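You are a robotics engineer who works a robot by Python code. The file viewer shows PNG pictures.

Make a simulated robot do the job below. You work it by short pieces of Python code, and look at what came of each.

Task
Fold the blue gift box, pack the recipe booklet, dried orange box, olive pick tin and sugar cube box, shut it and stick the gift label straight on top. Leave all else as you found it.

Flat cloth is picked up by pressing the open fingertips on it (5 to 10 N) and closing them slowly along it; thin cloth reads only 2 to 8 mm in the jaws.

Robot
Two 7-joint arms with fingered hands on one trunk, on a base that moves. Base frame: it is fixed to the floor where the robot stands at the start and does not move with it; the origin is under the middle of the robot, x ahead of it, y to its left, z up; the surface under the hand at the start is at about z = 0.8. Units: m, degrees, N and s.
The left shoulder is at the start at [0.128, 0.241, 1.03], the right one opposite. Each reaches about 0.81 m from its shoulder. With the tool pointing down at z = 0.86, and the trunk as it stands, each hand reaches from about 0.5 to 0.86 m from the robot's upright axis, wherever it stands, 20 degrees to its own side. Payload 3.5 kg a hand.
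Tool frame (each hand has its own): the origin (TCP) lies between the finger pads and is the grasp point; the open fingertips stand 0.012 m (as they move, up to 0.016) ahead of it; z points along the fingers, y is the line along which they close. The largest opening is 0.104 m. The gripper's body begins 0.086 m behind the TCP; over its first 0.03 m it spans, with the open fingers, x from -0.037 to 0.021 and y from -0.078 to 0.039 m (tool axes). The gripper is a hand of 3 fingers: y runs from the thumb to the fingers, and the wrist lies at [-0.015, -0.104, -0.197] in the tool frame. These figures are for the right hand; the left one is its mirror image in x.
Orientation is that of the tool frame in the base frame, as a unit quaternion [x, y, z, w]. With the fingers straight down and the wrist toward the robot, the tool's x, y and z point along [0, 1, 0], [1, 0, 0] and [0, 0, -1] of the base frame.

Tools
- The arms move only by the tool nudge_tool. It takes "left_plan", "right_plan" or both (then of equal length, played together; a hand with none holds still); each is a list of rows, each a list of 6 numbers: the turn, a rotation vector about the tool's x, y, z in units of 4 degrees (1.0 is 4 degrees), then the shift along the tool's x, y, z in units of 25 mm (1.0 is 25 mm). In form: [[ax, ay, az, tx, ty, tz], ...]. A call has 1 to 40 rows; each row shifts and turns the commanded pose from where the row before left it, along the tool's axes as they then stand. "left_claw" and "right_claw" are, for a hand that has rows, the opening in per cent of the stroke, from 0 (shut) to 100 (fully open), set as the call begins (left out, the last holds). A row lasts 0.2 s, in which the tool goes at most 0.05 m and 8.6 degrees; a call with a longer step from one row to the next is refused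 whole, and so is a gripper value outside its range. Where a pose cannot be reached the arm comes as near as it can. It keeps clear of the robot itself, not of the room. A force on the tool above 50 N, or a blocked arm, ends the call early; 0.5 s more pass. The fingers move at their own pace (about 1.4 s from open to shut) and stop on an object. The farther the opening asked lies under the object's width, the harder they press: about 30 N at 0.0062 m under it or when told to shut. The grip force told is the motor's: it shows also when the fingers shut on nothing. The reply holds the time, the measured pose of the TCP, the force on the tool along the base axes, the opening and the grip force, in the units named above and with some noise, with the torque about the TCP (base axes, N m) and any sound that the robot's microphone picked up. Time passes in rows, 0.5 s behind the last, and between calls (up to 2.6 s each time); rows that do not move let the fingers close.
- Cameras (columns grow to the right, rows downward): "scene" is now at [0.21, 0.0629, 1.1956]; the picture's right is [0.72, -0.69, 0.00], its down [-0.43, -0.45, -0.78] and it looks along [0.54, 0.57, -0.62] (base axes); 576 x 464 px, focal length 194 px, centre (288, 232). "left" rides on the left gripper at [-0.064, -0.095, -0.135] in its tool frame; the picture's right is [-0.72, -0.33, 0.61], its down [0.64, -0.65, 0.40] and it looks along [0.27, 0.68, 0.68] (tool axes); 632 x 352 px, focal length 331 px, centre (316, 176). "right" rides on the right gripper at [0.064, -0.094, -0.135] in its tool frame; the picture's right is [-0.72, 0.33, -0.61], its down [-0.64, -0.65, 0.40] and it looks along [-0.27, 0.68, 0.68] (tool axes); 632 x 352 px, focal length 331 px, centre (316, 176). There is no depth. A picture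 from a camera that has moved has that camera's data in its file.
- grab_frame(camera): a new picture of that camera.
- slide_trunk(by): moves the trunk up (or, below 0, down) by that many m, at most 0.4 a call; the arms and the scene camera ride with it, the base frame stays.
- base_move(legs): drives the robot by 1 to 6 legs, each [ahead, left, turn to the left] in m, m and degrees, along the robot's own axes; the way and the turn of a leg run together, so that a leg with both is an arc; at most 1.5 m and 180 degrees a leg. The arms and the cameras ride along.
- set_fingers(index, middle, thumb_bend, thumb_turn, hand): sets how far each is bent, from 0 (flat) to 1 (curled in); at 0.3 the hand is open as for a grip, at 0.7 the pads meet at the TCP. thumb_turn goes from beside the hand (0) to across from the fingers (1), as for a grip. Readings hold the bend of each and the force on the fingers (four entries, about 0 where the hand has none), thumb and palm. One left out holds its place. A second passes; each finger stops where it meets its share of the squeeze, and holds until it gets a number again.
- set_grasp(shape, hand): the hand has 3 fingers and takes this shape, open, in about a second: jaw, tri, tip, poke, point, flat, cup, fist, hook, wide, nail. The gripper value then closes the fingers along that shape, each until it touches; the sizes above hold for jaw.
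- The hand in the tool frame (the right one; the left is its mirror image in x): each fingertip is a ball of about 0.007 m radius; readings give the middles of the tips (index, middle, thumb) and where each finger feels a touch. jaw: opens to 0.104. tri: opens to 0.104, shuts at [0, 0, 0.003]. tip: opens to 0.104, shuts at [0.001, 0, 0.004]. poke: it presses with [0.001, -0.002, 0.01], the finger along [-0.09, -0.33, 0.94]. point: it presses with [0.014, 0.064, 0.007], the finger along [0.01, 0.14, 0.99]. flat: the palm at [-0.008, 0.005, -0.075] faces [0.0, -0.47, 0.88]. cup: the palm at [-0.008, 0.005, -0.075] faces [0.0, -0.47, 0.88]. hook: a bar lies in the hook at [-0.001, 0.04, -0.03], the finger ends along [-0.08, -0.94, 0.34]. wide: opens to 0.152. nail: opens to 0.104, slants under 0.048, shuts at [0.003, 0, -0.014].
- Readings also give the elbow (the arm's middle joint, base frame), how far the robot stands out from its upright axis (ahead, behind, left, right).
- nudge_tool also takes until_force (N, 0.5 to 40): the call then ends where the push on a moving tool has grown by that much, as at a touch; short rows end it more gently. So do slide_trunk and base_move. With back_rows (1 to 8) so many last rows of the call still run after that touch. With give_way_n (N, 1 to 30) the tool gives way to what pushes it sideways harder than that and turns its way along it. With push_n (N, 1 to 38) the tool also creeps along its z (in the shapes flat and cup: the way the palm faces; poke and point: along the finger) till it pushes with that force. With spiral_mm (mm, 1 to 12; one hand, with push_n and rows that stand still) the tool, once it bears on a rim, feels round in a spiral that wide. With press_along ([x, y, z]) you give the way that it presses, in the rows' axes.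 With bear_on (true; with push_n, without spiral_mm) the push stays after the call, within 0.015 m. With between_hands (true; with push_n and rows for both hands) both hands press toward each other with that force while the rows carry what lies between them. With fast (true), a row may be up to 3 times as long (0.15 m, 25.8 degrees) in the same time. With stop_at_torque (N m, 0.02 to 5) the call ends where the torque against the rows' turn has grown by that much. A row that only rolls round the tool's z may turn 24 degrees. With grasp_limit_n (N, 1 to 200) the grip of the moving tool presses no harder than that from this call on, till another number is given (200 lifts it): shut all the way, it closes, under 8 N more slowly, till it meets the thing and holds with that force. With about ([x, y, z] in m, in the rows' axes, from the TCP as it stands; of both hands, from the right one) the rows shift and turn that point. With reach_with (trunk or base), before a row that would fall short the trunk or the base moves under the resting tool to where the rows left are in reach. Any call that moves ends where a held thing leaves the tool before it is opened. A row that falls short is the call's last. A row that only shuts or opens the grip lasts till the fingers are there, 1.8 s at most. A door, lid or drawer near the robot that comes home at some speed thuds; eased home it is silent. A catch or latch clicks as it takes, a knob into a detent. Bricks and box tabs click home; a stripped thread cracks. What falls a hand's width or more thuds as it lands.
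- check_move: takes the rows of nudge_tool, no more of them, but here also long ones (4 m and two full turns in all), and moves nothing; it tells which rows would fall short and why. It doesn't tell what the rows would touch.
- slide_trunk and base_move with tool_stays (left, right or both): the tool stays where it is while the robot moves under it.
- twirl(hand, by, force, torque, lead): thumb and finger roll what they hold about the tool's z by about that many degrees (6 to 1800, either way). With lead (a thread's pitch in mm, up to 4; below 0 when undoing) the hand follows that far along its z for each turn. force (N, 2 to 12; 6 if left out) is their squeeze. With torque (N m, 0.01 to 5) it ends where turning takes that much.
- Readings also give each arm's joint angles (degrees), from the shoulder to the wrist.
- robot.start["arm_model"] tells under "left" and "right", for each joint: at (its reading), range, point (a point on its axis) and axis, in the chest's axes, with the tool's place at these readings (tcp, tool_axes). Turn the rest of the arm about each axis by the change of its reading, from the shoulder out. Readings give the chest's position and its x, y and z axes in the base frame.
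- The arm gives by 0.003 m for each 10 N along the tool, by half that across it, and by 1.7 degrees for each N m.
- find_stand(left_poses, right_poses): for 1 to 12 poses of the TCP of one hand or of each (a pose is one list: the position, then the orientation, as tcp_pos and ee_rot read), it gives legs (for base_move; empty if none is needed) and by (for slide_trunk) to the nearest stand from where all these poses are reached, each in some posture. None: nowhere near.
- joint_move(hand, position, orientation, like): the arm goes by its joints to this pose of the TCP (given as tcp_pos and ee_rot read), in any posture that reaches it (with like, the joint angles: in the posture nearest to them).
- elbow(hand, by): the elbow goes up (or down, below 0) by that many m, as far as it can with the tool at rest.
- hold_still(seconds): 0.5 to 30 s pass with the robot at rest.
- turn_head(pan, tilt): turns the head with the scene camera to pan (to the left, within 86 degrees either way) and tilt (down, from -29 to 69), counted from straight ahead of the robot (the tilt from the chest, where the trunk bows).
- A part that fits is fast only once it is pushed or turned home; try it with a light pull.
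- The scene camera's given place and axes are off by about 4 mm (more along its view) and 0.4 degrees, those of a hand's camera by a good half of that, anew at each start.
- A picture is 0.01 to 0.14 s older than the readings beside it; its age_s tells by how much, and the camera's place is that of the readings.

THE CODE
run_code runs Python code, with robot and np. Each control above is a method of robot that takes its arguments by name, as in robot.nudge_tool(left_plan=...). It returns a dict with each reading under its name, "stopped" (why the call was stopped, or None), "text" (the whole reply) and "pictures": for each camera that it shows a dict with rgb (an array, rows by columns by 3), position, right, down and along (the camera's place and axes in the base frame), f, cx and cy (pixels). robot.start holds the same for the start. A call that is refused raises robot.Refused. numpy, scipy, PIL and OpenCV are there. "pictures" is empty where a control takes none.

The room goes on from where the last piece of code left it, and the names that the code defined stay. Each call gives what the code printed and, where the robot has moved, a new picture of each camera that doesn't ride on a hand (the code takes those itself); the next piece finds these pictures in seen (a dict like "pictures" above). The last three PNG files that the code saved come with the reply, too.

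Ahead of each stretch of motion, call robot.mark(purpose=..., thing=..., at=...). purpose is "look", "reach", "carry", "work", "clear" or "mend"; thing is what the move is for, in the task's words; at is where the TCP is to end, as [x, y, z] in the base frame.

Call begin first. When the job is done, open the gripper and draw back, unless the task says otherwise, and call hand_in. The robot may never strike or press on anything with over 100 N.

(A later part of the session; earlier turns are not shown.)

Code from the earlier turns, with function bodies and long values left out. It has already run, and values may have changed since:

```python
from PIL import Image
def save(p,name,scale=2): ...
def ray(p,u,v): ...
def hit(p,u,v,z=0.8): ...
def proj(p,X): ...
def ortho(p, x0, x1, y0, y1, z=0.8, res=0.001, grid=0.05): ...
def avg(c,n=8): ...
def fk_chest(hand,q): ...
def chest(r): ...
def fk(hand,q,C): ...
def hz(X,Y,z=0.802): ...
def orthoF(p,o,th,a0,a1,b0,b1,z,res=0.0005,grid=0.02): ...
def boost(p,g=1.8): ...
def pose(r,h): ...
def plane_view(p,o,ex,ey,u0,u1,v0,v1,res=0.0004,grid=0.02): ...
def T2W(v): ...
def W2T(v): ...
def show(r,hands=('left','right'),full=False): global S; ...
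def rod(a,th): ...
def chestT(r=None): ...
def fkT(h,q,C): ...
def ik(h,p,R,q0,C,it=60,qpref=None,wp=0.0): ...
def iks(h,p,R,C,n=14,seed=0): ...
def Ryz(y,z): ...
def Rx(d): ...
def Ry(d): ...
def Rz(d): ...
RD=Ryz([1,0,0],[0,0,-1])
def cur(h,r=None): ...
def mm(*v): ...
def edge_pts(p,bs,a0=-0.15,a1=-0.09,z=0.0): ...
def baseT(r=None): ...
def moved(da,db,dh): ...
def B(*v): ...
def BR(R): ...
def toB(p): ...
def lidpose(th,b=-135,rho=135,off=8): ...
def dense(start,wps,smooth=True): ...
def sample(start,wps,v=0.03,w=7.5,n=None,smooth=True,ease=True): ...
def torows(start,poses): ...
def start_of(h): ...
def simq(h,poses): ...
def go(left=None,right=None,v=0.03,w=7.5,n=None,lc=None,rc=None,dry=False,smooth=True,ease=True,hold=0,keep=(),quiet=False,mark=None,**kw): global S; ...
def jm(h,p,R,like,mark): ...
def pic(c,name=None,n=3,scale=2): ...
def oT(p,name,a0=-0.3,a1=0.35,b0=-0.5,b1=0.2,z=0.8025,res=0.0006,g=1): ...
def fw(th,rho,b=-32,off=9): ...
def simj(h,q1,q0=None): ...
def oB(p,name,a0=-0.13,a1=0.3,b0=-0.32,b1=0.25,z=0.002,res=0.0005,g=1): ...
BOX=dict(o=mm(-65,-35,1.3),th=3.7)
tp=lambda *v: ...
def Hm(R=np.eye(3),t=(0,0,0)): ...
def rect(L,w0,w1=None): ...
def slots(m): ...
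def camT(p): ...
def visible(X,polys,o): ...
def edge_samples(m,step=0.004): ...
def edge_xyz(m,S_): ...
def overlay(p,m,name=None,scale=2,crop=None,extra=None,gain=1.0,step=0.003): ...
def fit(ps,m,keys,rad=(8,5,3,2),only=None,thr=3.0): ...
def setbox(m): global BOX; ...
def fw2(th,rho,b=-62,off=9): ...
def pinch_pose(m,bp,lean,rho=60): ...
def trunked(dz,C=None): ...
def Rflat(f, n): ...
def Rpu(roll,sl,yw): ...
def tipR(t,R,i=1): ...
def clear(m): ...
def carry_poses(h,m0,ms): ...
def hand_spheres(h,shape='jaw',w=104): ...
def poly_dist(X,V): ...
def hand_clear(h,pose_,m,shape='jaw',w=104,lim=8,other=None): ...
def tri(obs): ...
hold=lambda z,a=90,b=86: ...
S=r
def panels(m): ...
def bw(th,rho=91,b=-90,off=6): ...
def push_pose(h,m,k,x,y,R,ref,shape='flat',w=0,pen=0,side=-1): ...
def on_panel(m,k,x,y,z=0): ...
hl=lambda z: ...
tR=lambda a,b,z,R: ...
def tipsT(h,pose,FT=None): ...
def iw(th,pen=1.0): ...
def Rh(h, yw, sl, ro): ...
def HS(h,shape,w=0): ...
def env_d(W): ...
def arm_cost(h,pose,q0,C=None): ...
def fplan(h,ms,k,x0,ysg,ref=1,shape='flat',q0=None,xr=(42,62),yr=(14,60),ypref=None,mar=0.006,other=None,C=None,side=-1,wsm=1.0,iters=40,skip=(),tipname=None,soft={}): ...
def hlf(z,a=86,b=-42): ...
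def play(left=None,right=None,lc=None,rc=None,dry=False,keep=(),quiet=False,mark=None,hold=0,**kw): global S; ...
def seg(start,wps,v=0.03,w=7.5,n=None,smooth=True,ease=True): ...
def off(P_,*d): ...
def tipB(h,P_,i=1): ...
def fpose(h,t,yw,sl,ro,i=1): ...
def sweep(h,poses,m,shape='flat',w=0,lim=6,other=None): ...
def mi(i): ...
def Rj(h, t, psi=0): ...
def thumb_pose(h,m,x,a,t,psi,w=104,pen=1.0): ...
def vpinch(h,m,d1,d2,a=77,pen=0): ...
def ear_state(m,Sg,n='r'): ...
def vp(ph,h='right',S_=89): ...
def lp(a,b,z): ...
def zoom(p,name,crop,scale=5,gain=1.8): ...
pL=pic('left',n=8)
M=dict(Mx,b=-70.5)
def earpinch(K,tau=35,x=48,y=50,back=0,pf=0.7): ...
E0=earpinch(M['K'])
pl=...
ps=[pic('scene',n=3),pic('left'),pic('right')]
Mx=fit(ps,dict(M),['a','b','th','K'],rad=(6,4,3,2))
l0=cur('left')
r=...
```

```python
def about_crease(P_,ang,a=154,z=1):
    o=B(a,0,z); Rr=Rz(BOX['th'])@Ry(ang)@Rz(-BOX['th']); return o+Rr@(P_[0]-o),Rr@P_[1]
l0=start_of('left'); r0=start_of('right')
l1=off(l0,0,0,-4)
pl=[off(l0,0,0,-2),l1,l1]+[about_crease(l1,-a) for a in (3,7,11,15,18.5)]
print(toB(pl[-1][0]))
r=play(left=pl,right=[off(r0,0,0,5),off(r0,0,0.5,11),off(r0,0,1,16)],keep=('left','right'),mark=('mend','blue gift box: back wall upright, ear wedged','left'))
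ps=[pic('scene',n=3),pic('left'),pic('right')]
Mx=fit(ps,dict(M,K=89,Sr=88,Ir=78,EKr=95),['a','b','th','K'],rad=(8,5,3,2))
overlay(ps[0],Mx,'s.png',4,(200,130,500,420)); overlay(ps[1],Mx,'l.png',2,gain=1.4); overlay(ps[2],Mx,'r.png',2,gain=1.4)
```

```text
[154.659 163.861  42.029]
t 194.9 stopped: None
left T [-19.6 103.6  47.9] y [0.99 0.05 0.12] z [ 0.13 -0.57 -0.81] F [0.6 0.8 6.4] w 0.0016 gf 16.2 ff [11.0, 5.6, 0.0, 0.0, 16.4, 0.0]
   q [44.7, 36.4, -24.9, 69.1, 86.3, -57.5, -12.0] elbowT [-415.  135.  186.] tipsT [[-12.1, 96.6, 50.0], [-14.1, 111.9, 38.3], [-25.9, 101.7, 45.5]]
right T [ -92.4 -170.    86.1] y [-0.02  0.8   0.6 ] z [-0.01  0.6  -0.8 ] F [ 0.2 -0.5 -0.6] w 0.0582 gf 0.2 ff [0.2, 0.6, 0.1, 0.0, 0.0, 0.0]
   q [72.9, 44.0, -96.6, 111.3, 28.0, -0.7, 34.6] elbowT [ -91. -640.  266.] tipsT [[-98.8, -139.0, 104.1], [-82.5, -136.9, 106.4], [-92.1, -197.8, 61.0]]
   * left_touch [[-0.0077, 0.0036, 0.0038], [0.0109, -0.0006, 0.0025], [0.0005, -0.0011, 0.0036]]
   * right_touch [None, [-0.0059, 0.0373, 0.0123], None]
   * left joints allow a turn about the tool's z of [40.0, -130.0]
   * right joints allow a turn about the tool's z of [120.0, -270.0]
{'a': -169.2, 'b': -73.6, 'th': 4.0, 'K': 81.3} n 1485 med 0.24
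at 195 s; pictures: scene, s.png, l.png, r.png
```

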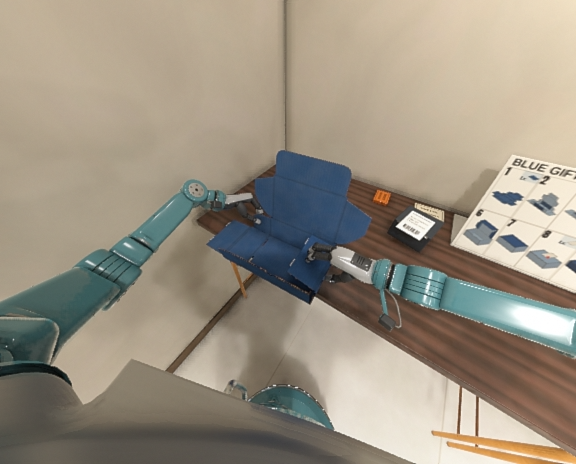

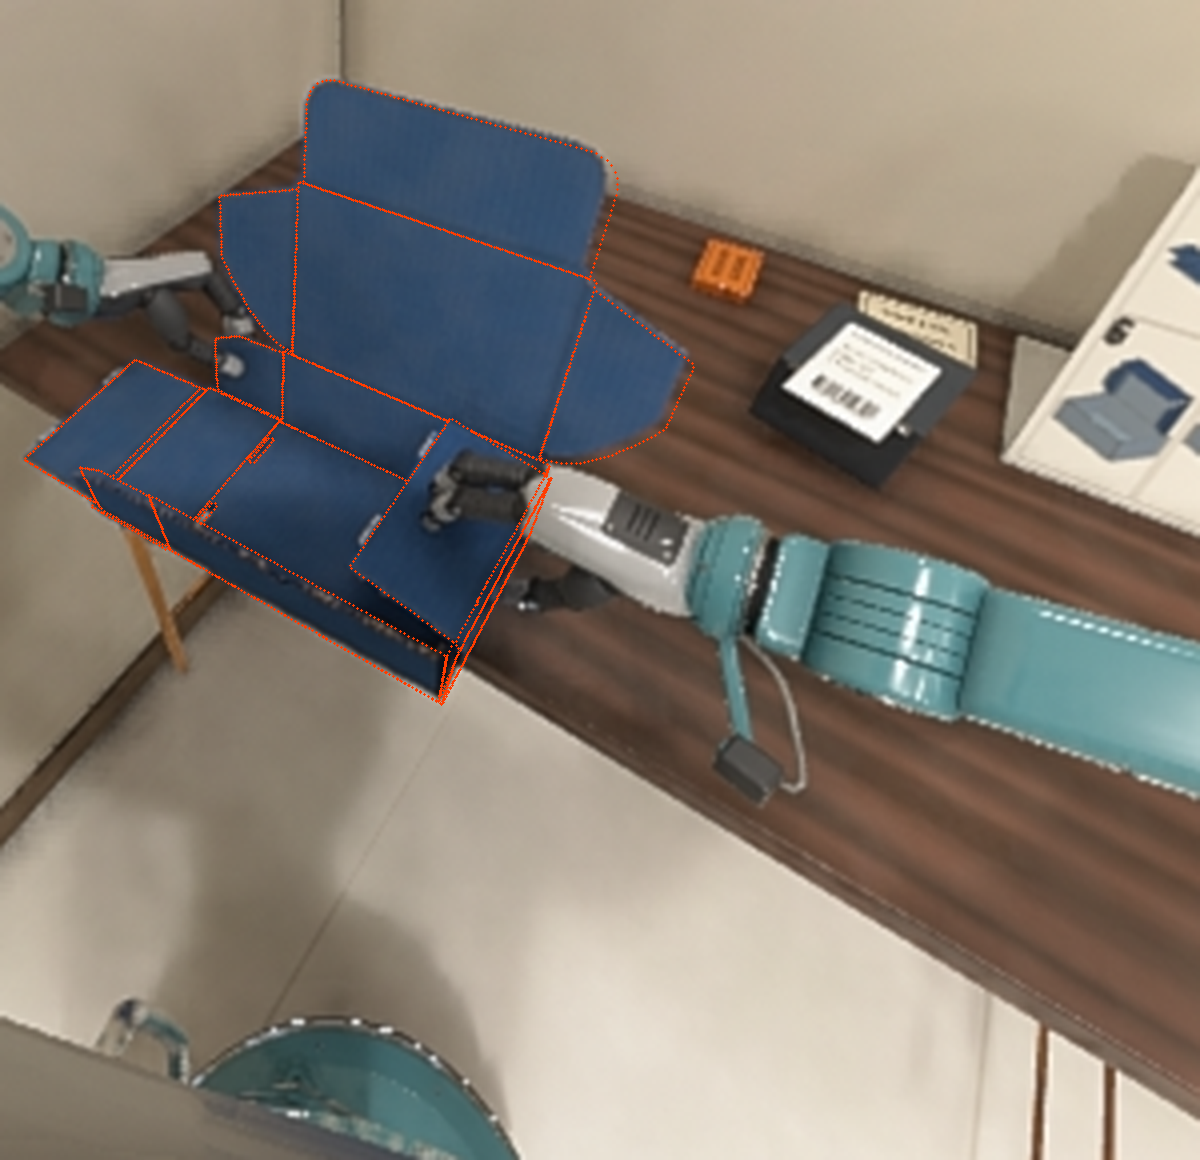

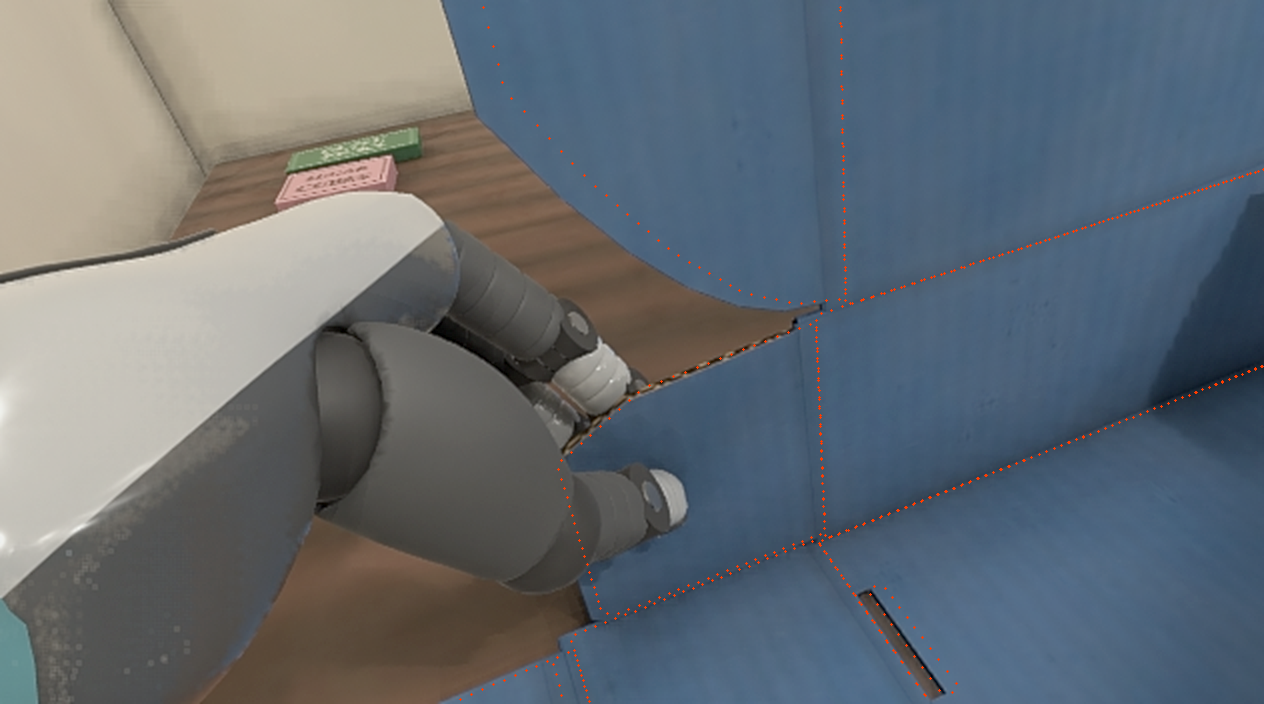

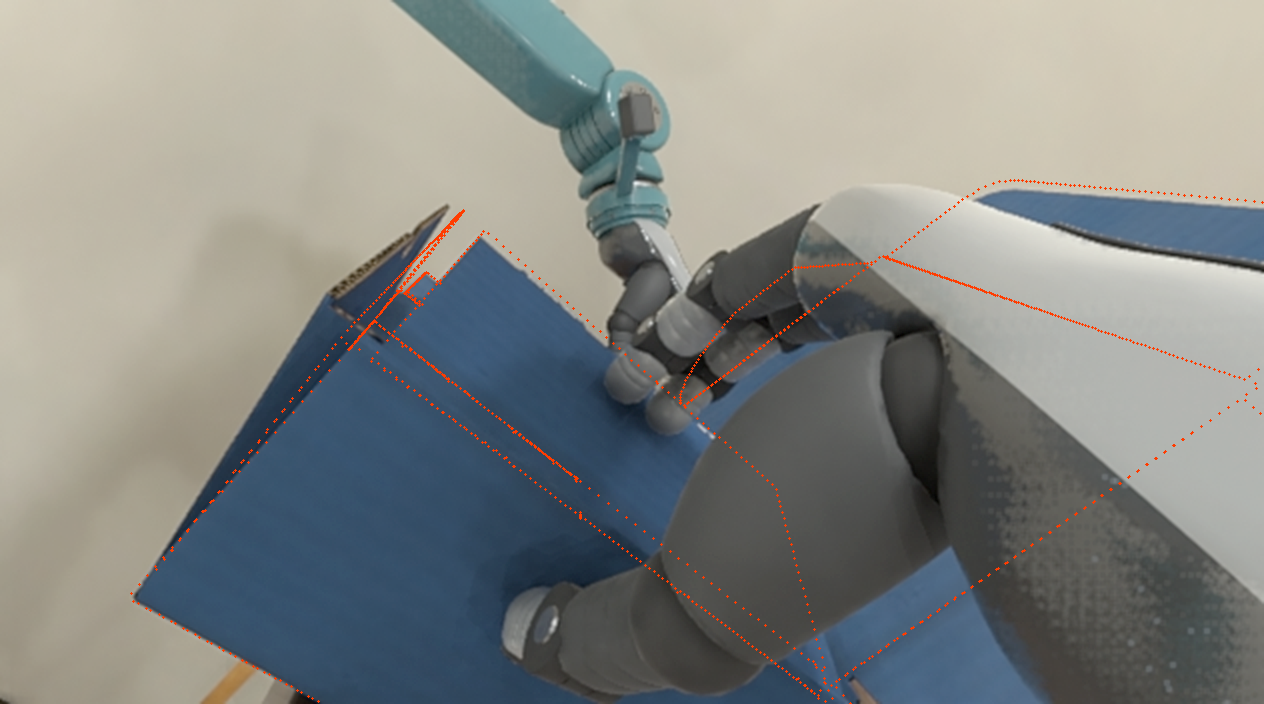

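```python
M=dict(Mx,F=83,b=-71.5); setbox(M)
l0=start_of('left')
pl=[off(l0,0,0,-3),off(l0,-2,0,-3),off(l0,-4.5,0,-3),off(l0,-6.5,0,-3)]
r=play(left=pl,keep=('left',),mark=('work','blue gift box: hold back wall upright'))
show(r,('right',))
ps=[pic('scene',n=3),pic('left'),pic('right')]
Mx=fit(ps,dict(M,K=87),['a','b','th','K'],rad=(6,4,3,2))
overlay(ps[0],Mx,'s.png',4,(200,130,500,420)); overlay(ps[1],Mx,'l.png',2,gain=1.4); overlay(ps[2],Mx,'r.png',2,gain=1.4)
```

```text
t 196.1 stopped: None
left T [-23.9 102.4  47.8] y [0.99 0.06 0.13] z [ 0.14 -0.57 -0.81] F [ 1.6  1.5 10.5] w 0.0016 gf 16.0 ff [11.5, 5.9, 0.0, 0.0, 16.3, 0.1]
   q [43.5, 37.1, -24.3, 70.4, 86.7, -57.2, -11.9] elbowT [-421.  137.  188.] tipsT [[-16.8, 94.2, 50.3], [-18.4, 110.7, 38.2], [-30.3, 100.5, 45.3]]
   * left_touch [[-0.0088, 0.0034, 0.0027], [0.0112, -0.0001, 0.0023], [0.0006, -0.0009, 0.0031]]
   * right_touch [None, [-0.0069, 0.0353, 0.0137], None]
   * left joints allow a turn about the tool's z of [40.0, -130.0]
t 196.1 stopped: None
right T [ -92.5 -170.1   86.1] y [-0.02  0.8   0.6 ] z [-0.01  0.6  -0.8 ] F [0.1 0.6 0.8] w 0.0579 gf 0.0 ff [0.0, 1.2, 0.1, 0.0, 0.1, 0.0]
   q [72.9, 44.0, -96.6, 111.3, 28.0, -0.7, 34.6] elbowT [ -91. -640.  266.] tipsT [[-98.9, -139.2, 104.1], [-82.8, -138.9, 104.8], [-92.2, -197.9, 61.0]]
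   * left_touch [[-0.0088, 0.0034, 0.0027], [0.0112, -0.0001, 0.0023], [0.0006, -0.0009, 0.0031]]
   * right_touch [None, [-0.0069, 0.0353, 0.0137], None]
   * left joints allow a turn about the tool's z of [40.0, -130.0]
{'a': -169.0, 'b': -72.6, 'th': 4.2, 'K': 84.1} n 1433 med 0.24
at 196 s; pictures: scene, s.png, l.png, r.png
```

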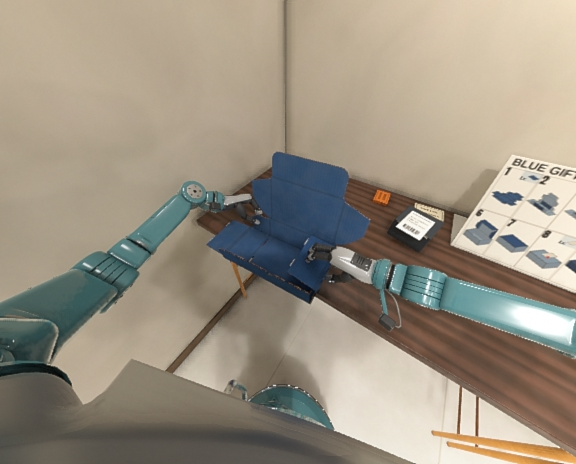

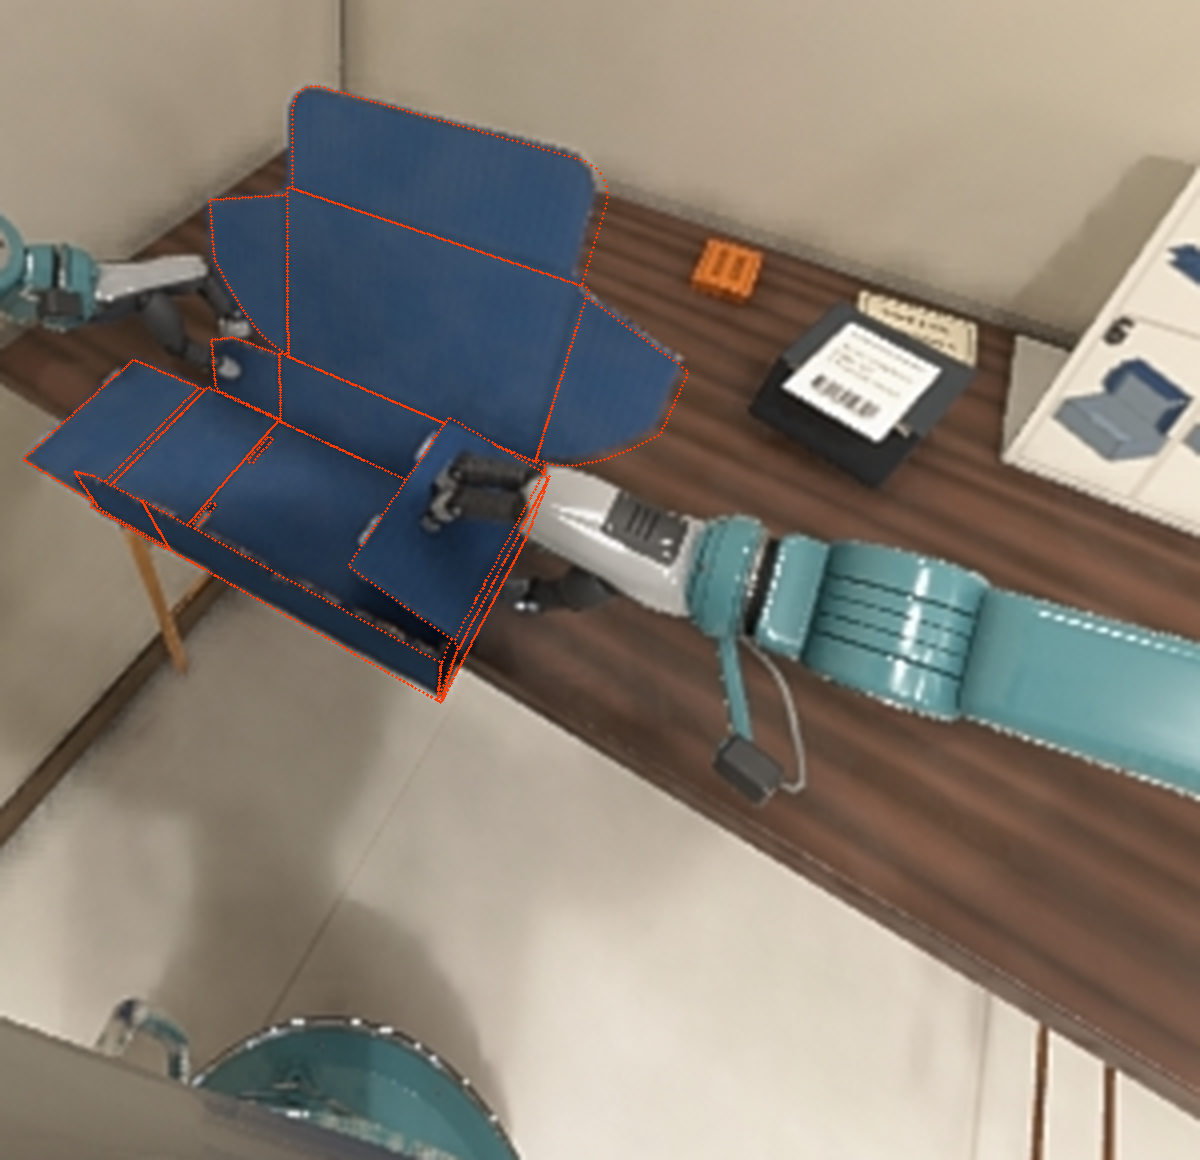

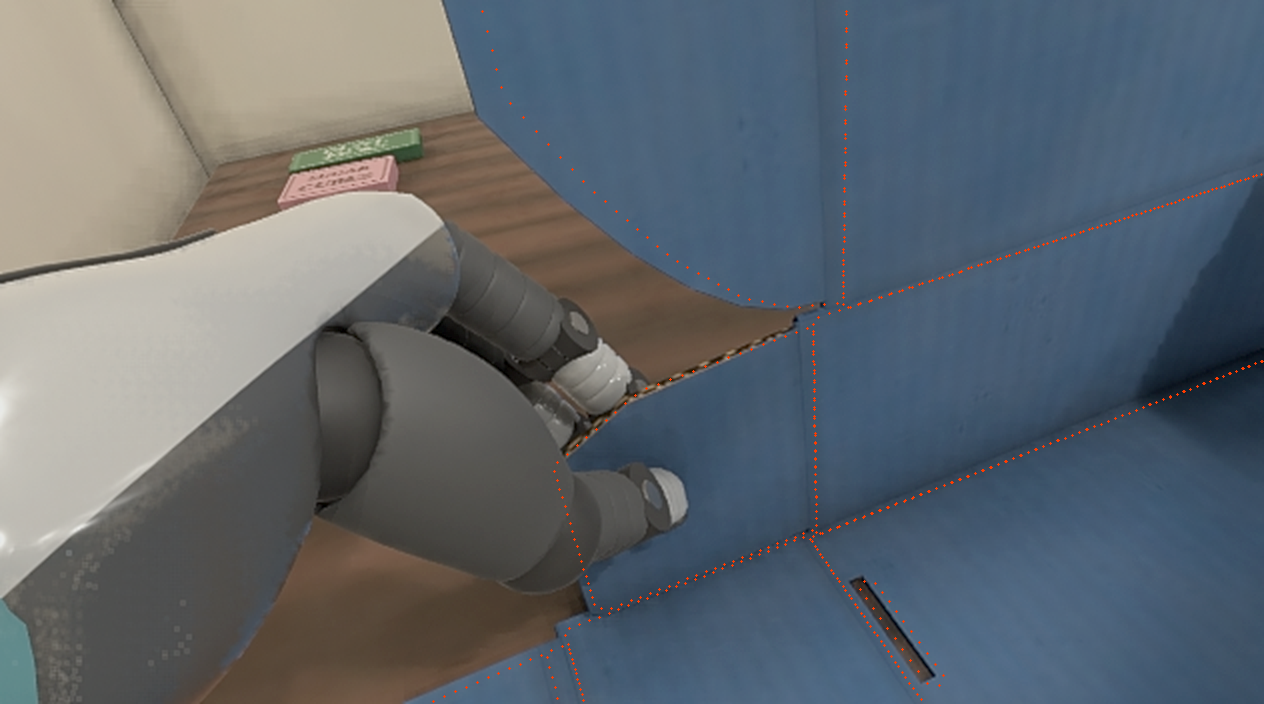

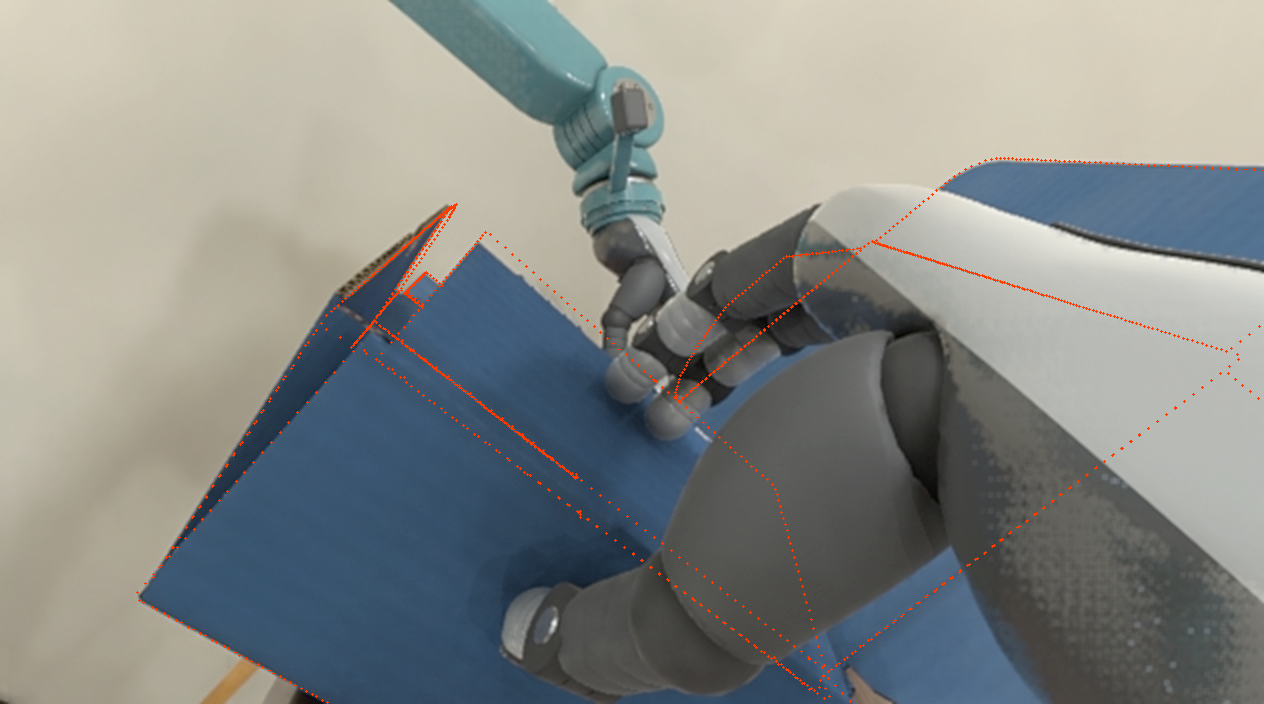

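```python
M=dict(Mx,b=-71.5); setbox(M)
def vp(ph,h='right',S_=88.5,dd=0):
    n='r' if h=='right' else 'l'
    m_=dict(M,**{'S'+n:S_,'I'+n:ph}); d1=np.interp(ph,[70,115,180],[40,44,55])+dd; d2=np.interp(ph,[70,115,180],[48,49,54])+dd; return vpinch(h,m_,d1,d2)
for ph in [90,105,118,135,150,165,180]: P_,w,t=vp(ph); print(ph,np.round(toB(P_[0])),round(w),round(t))
l0=start_of('left'); r0=start_of('right')
pr=[r0]+seg(r0,[vp(118)[0]],n=5,ease=False)
r=play(left=[off(l0,-2.5,0,0),off(l0,-5,0,0)],right=pr,rc=53,until_force=7,keep=('left','right'),mark=('work','blue gift box: roll right inner wall over','right'))
ps=[pic('scene',n=3),pic('left'),pic('right')]
Mx=fit(ps,dict(M,K=87,Ir=115,EKr=91),['a','b','th','K','Ir'],rad=(8,5,3,2))
overlay(ps[0],Mx,'s.png',4,(200,130,500,420)); overlay(ps[1],Mx,'l.png',2,gain=1.4); overlay(ps[2],Mx,'r.png',2,gain=1.4)
```

```text
90 [  77. -100.   69.] 68 47
105 [ 77. -99.  62.] 61 55
118 [  77. -100.   56.] 55 61
135 [  77. -102.   47.] 45 69
150 [  77. -105.   40.] 34 76
165 [  77. -111.   34.] 22 82
180 [  77. -117.   30.] 9 86
t 197.8 stopped: stopped in row 4 (right hand): the force on the tool changed by as much as was asked; the commanded pose now lies on the row's line, as far along as the tool got
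left T [-28.7 102.6  50.9] y [0.99 0.06 0.13] z [ 0.14 -0.57 -0.81] F [ 0.6 -1.3  3.9] w 0.0003 gf 16.4 ff [9.7, 5.3, 0.0, 0.1, 14.7, 0.1]
   q [42.3, 38.0, -23.8, 72.6, 86.7, -56.9, -10.9] elbowT [-428.  140.  182.] tipsT [[-22.5, 96.5, 50.9], [-24.3, 111.3, 41.7], [-35.6, 101.2, 48.7]]
right T [ -90.5 -169.1   75.9] y [-0.04  0.83  0.56] z [-0.02  0.56 -0.83] F [ 0.2 -2.2  1.9] w 0.0449 gf 1.1 ff [0.2, 1.3, 0.1, 0.0, 1.7, 0.0]
   q [78.0, 42.0, -102.1, 109.5, 29.6, -0.8, 35.8] elbowT [ -80. -626.  282.] tipsT [[-97.3, -144.2, 89.5], [-80.6, -141.8, 88.7], [-89.4, -192.7, 55.8]]
   * left_touch [[-0.0058, 0.0017, 0.0033], [0.0114, -0.0005, 0.0032], [0.0006, -0.0022, 0.0039]]
   * right_touch [None, [-0.0098, 0.0296, 0.0126], [-0.0005, -0.0242, 0.0065]]
   * left joints allow a turn about the tool's z of [40.0, -130.0]
   * right joints allow a turn about the tool's z of [130.0, -270.0]
   * stopped in row 4 (right hand) the force on the tool changed by as much as was asked; the commanded pose now lies on the row's line, as far along as the tool got
{'a': -168.4, 'b': -73.8, 'th': 4.5, 'K': 89.5, 'Ir': 119.2} n 1462 med 0.26
at 198 s; pictures: scene, s.png, l.png, r.png
```

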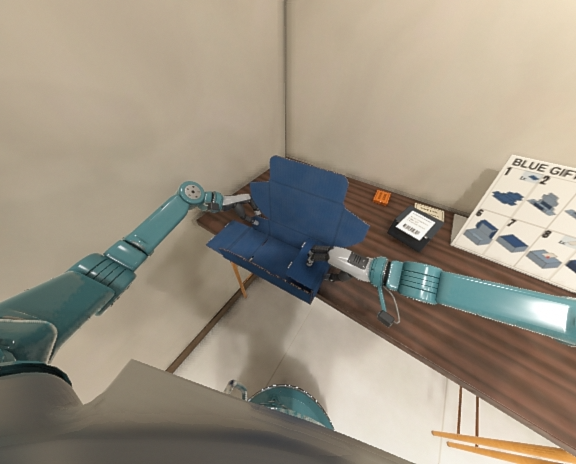

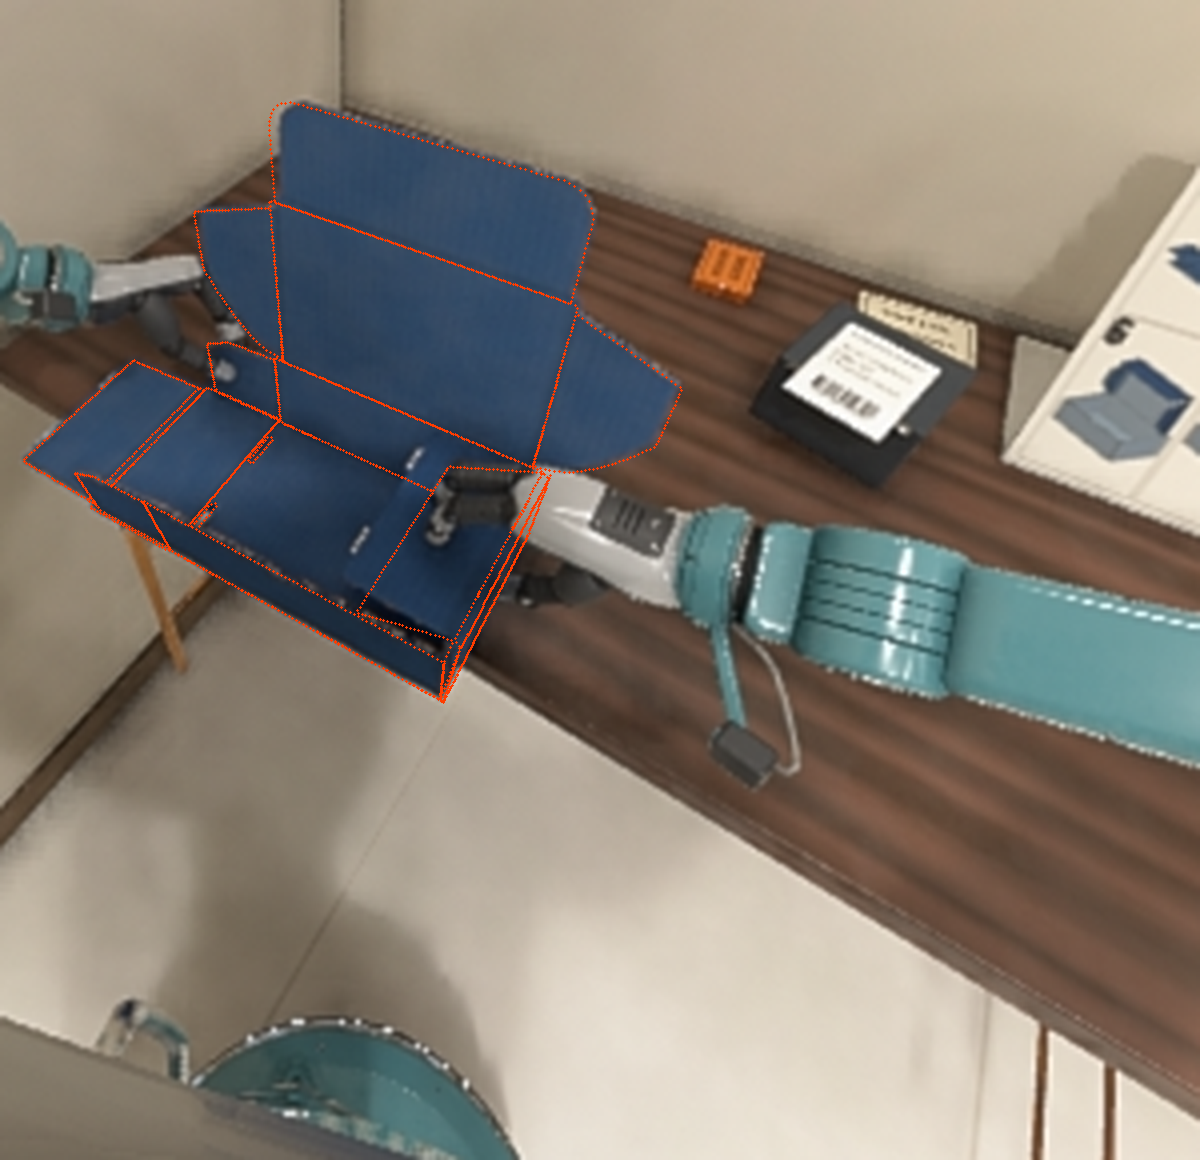

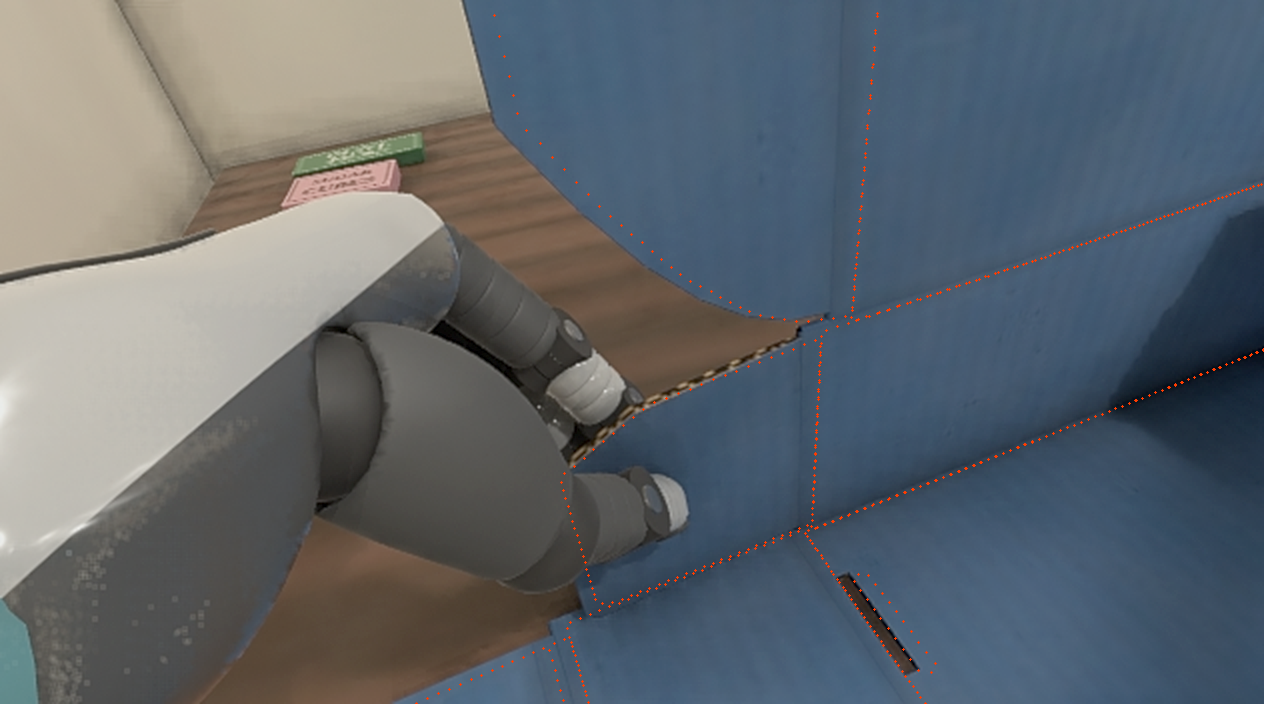

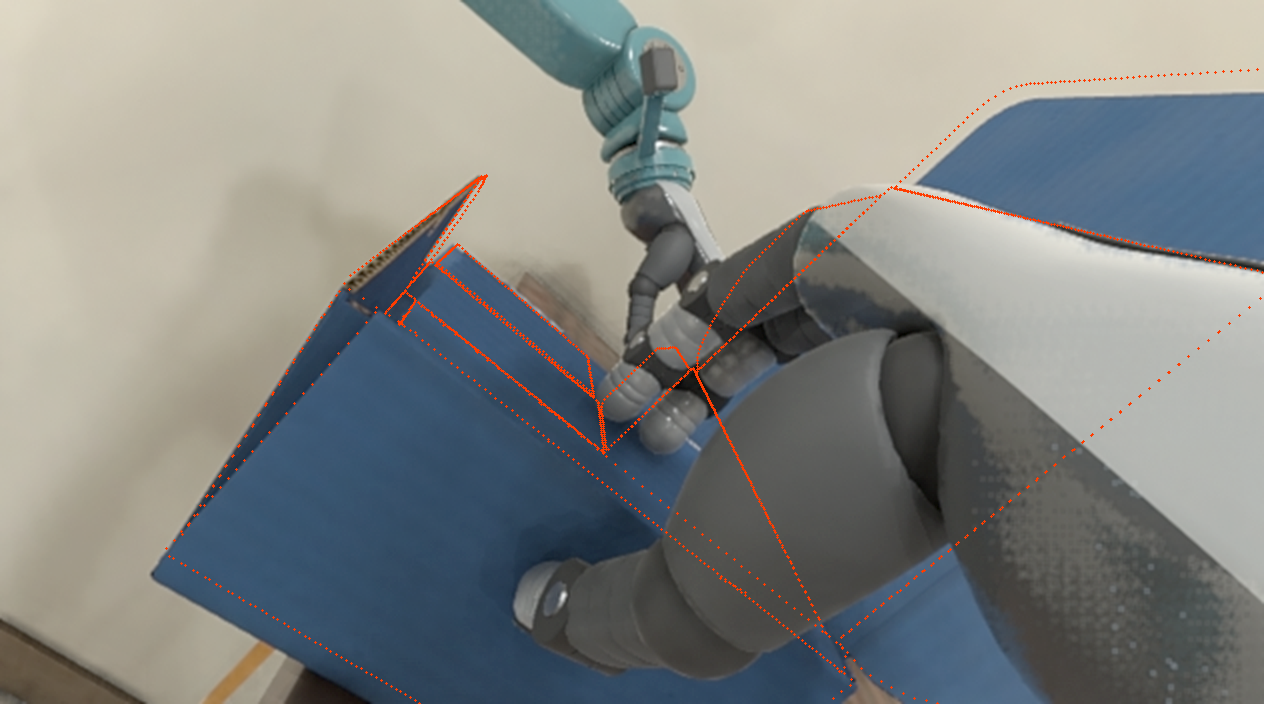

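```python
M=dict(Mx,b=-72,K=88,Ir=98,Sr=90); setbox(M)
pS=pic('scene',n=12); zoom(pS,'s.png',(270,225,350,310),12,2.0)
pR=pic('right',n=8); zoom(pR,'r.png',(330,230,500,352),7,1.8)
pL=pic('left',n=4); c=camT(pL); print(toB(c['position']))
tg=np.array([B(100,-70,10),B(100,-70,50),B(85,-115,10),B(154,-116,5)])
p0,R0=cur('left')
for ang in (0,10,20,30):
    Rr=BR(Rx(-ang))@Rz(-BOX['th']); c2=dict(c,position=p0+Rr@(c['position']-p0),right=Rr@c['right'],down=Rr@c['down'],along=Rr@c['along'])
    q,e,pts=ik('left',p0,Rr@R0,np.array(S['left_joint angles']),chestT(),40)
    print(ang,np.round(proj(c2,tg)).tolist(),np.round(toB(c2['position'])),np.round(q),np.round(pts[5]*1000),hand_clear('left',(p0,Rr@R0),M,'jaw',2,12))
```

```text
[ 40.541 191.289 182.9  ]
0 [[724.0, 215.0], [771.0, 162.0], [809.0, 207.0], [672.0, 156.0]] [ 41. 191. 183.] [ 42.  38. -24.  73.  87. -57. -11.] [-160.  221.  188.] {'index-EKl': 7, 'indextip-EKl': -3, 'middle-EKl': 11, 'middletip-EKl': -1, 'thumbtip-EKl': 2}
10 [[676.0, 262.0], [720.0, 218.0], [744.0, 263.0], [632.0, 206.0]] [ 41. 214. 176.] [ 43.  35. -20.  64.  96. -60. -17.] [-162.  243.  163.] {'index-EKl': 7, 'indextip-EKl': -3, 'middle-EKl': 11, 'middletip-EKl': -1, 'thumbtip-EKl': 2}
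20 [[632.0, 302.0], [672.0, 264.0], [686.0, 309.0], [593.0, 248.0]] [ 41. 235. 165.] [ 44.  32. -18.  53. 104. -65. -23.] [-163.  260.  136.] {'index-EKl': 7, 'indextip-EKl': -3, 'middle-EKl': 11, 'middletip-EKl': -1, 'thumbtip-EKl': 2}
30 [[589.0, 337.0], [629.0, 304.0], [634.0, 349.0], [555.0, 285.0]] [ 41. 254. 151.] [ 48.  29. -16.  40. 111. -72. -28.] [-164.  272.  105.] {'index-EKl': 7, 'indextip-EKl': -3, 'middle-EKl': 11, 'middletip-EKl': -1, 'thumb-EKl': 12, 'thumbtip-EKl': 2}
at 198 s; pictures: s.png, r.png
```

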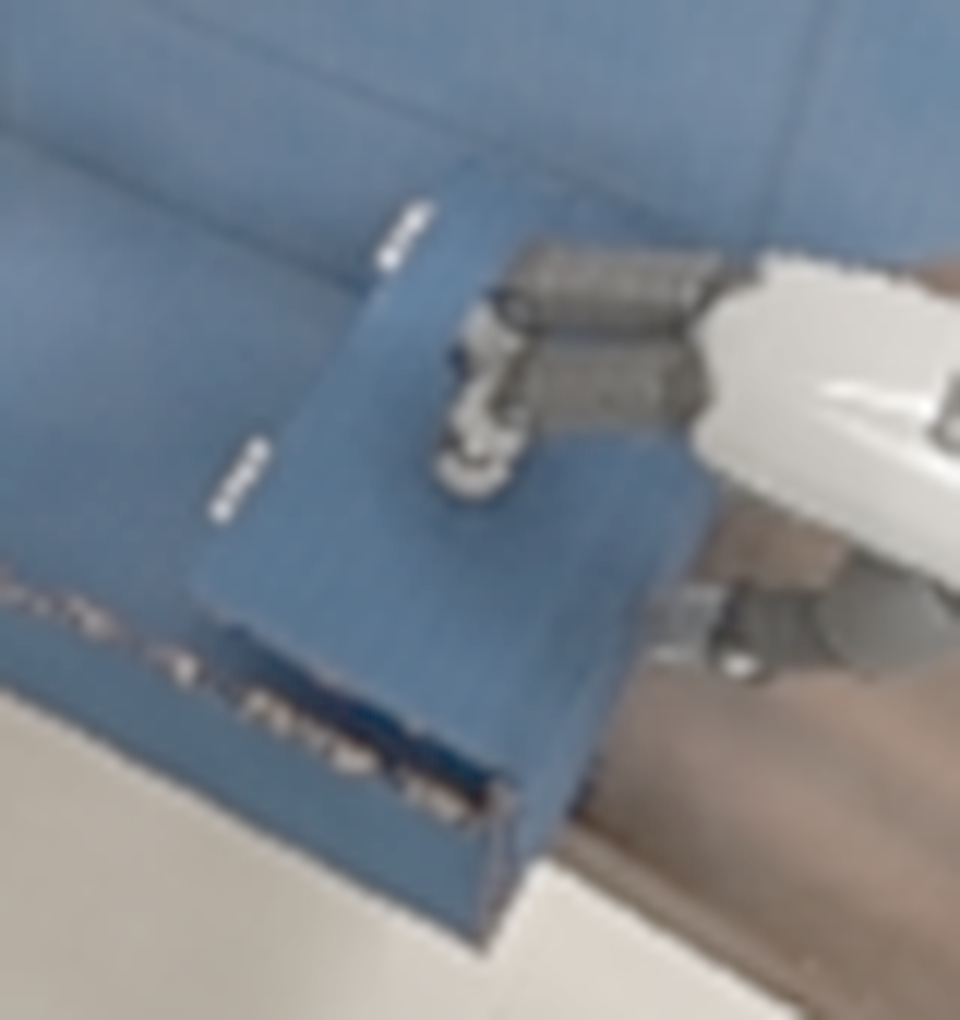

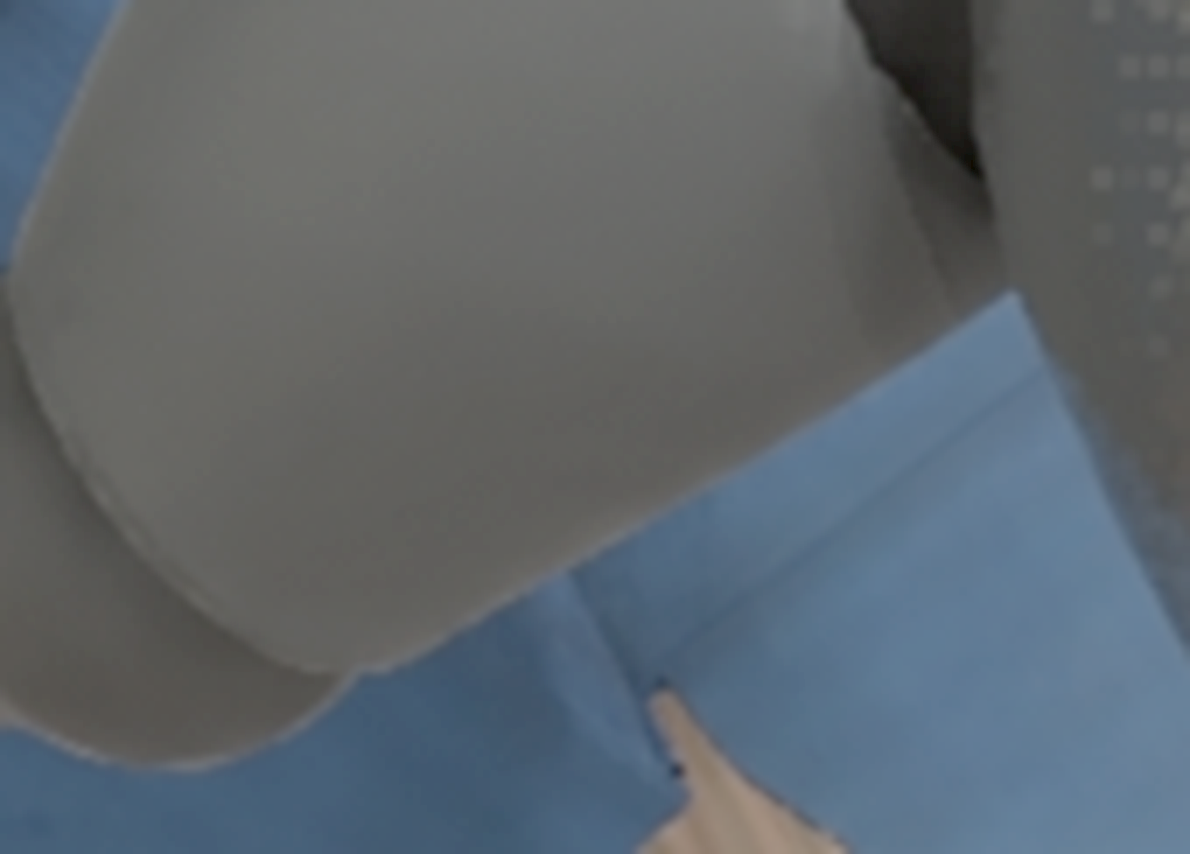

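```python
show(S)
r0=cur('right'); l0=cur('left')
pr=[off(r0,0,-1,-3),off(r0,0,-1.5,-6),off(r0,0,-1.5,-9),off(r0,0,-1.5,-12),off(r0,0,-1.5,-15)]
r=play(right=pr,until_force=6,keep=('right',),mark=('work','blue gift box: roll right inner wall over','right'))
show(r,('left',))
ps=[pic('scene',n=3),pic('left'),pic('right')]
overlay(ps[0],dict(M,Ir=115),'s.png',4,(200,130,500,420)); overlay(ps[2],dict(M,Ir=115),'r.png',2,gain=1.4)
```

```text
t 197.8 stopped: stopped in row 4 (right hand): the force on the tool changed by as much as was asked; the commanded pose now lies on the row's line, as far along as the tool got
left T [-28.7 102.6  50.9] y [0.99 0.06 0.13] z [ 0.14 -0.57 -0.81] F [ 0.6 -1.3  3.9] w 0.0003 gf 16.4 ff [9.7, 5.3, 0.0, 0.1, 14.7, 0.1]
   q [42.3, 38.0, -23.8, 72.6, 86.7, -56.9, -10.9] elbowT [-428.  140.  182.] tipsT [[-22.5, 96.5, 50.9], [-24.3, 111.3, 41.7], [-35.6, 101.2, 48.7]]
right T [ -90.5 -169.1   75.9] y [-0.04  0.83  0.56] z [-0.02  0.56 -0.83] F [ 0.2 -2.2  1.9] w 0.0449 gf 1.1 ff [0.2, 1.3, 0.1, 0.0, 1.7, 0.0]
   q [78.0, 42.0, -102.1, 109.5, 29.6, -0.8, 35.8] elbowT [ -80. -626.  282.] tipsT [[-97.3, -144.2, 89.5], [-80.6, -141.8, 88.7], [-89.4, -192.7, 55.8]]
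   * left_touch [[-0.0058, 0.0017, 0.0033], [0.0114, -0.0005, 0.0032], [0.0006, -0.0022, 0.0039]]
   * right_touch [None, [-0.0098, 0.0296, 0.0126], [-0.0005, -0.0242, 0.0065]]
   * left joints allow a turn about the tool's z of [40.0, -130.0]
   * right joints allow a turn about the tool's z of [130.0, -270.0]
   * stopped in row 4 (right hand) the force on the tool changed by as much as was asked; the commanded pose now lies on the row's line, as far along as the tool got
t 199.2 stopped: None
right T [ -91.1 -170.6   64.4] y [-0.04  0.83  0.56] z [-0.02  0.56 -0.83] F [-0.3 -0.9  6.6] w 0.0459 gf 0.2 ff [2.0, 4.4, 0.0, 0.0, 0.2, 0.0]
   q [76.3, 41.7, -102.0, 107.9, 28.8, 0.4, 35.1] elbowT [ -82. -628.  275.] tipsT [[-98.6, -143.6, 78.5], [-81.8, -141.8, 78.7], [-90.4, -193.6, 45.3]]
   * left_touch [[-0.0056, 0.0019, 0.0028], [0.0107, -0.0012, 0.0027], [0.0011, -0.0024, 0.0034]]
   * right_touch [[0.0062, 0.027, 0.0068], [-0.013, 0.0288, 0.0109], None]
   * right joints allow a turn about the tool's z of [130.0, -270.0]
t 199.2 stopped: None
left T [-28.8 102.6  50.9] y [0.99 0.06 0.14] z [ 0.14 -0.57 -0.81] F [ 1.1 -0.6  2.4] w 0.0004 gf 15.6 ff [10.3, 5.3, 0.0, 0.0, 14.9, 0.0]
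   q [42.3, 38.0, -23.8, 72.6, 86.7, -56.9, -11.0] elbowT [-428.  140.  182.] tipsT [[-22.6, 96.5, 50.9], [-23.4, 109.9, 42.1], [-35.7, 101.2, 48.7]]
   * left_touch [[-0.0056, 0.0019, 0.0028], [0.0107, -0.0012, 0.0027], [0.0011, -0.0024, 0.0034]]
   * right_touch [[0.0062, 0.027, 0.0068], [-0.013, 0.0288, 0.0109], None]
   * right joints allow a turn about the tool's z of [130.0, -270.0]
at 199 s; pictures: scene, s.png, r.png
```

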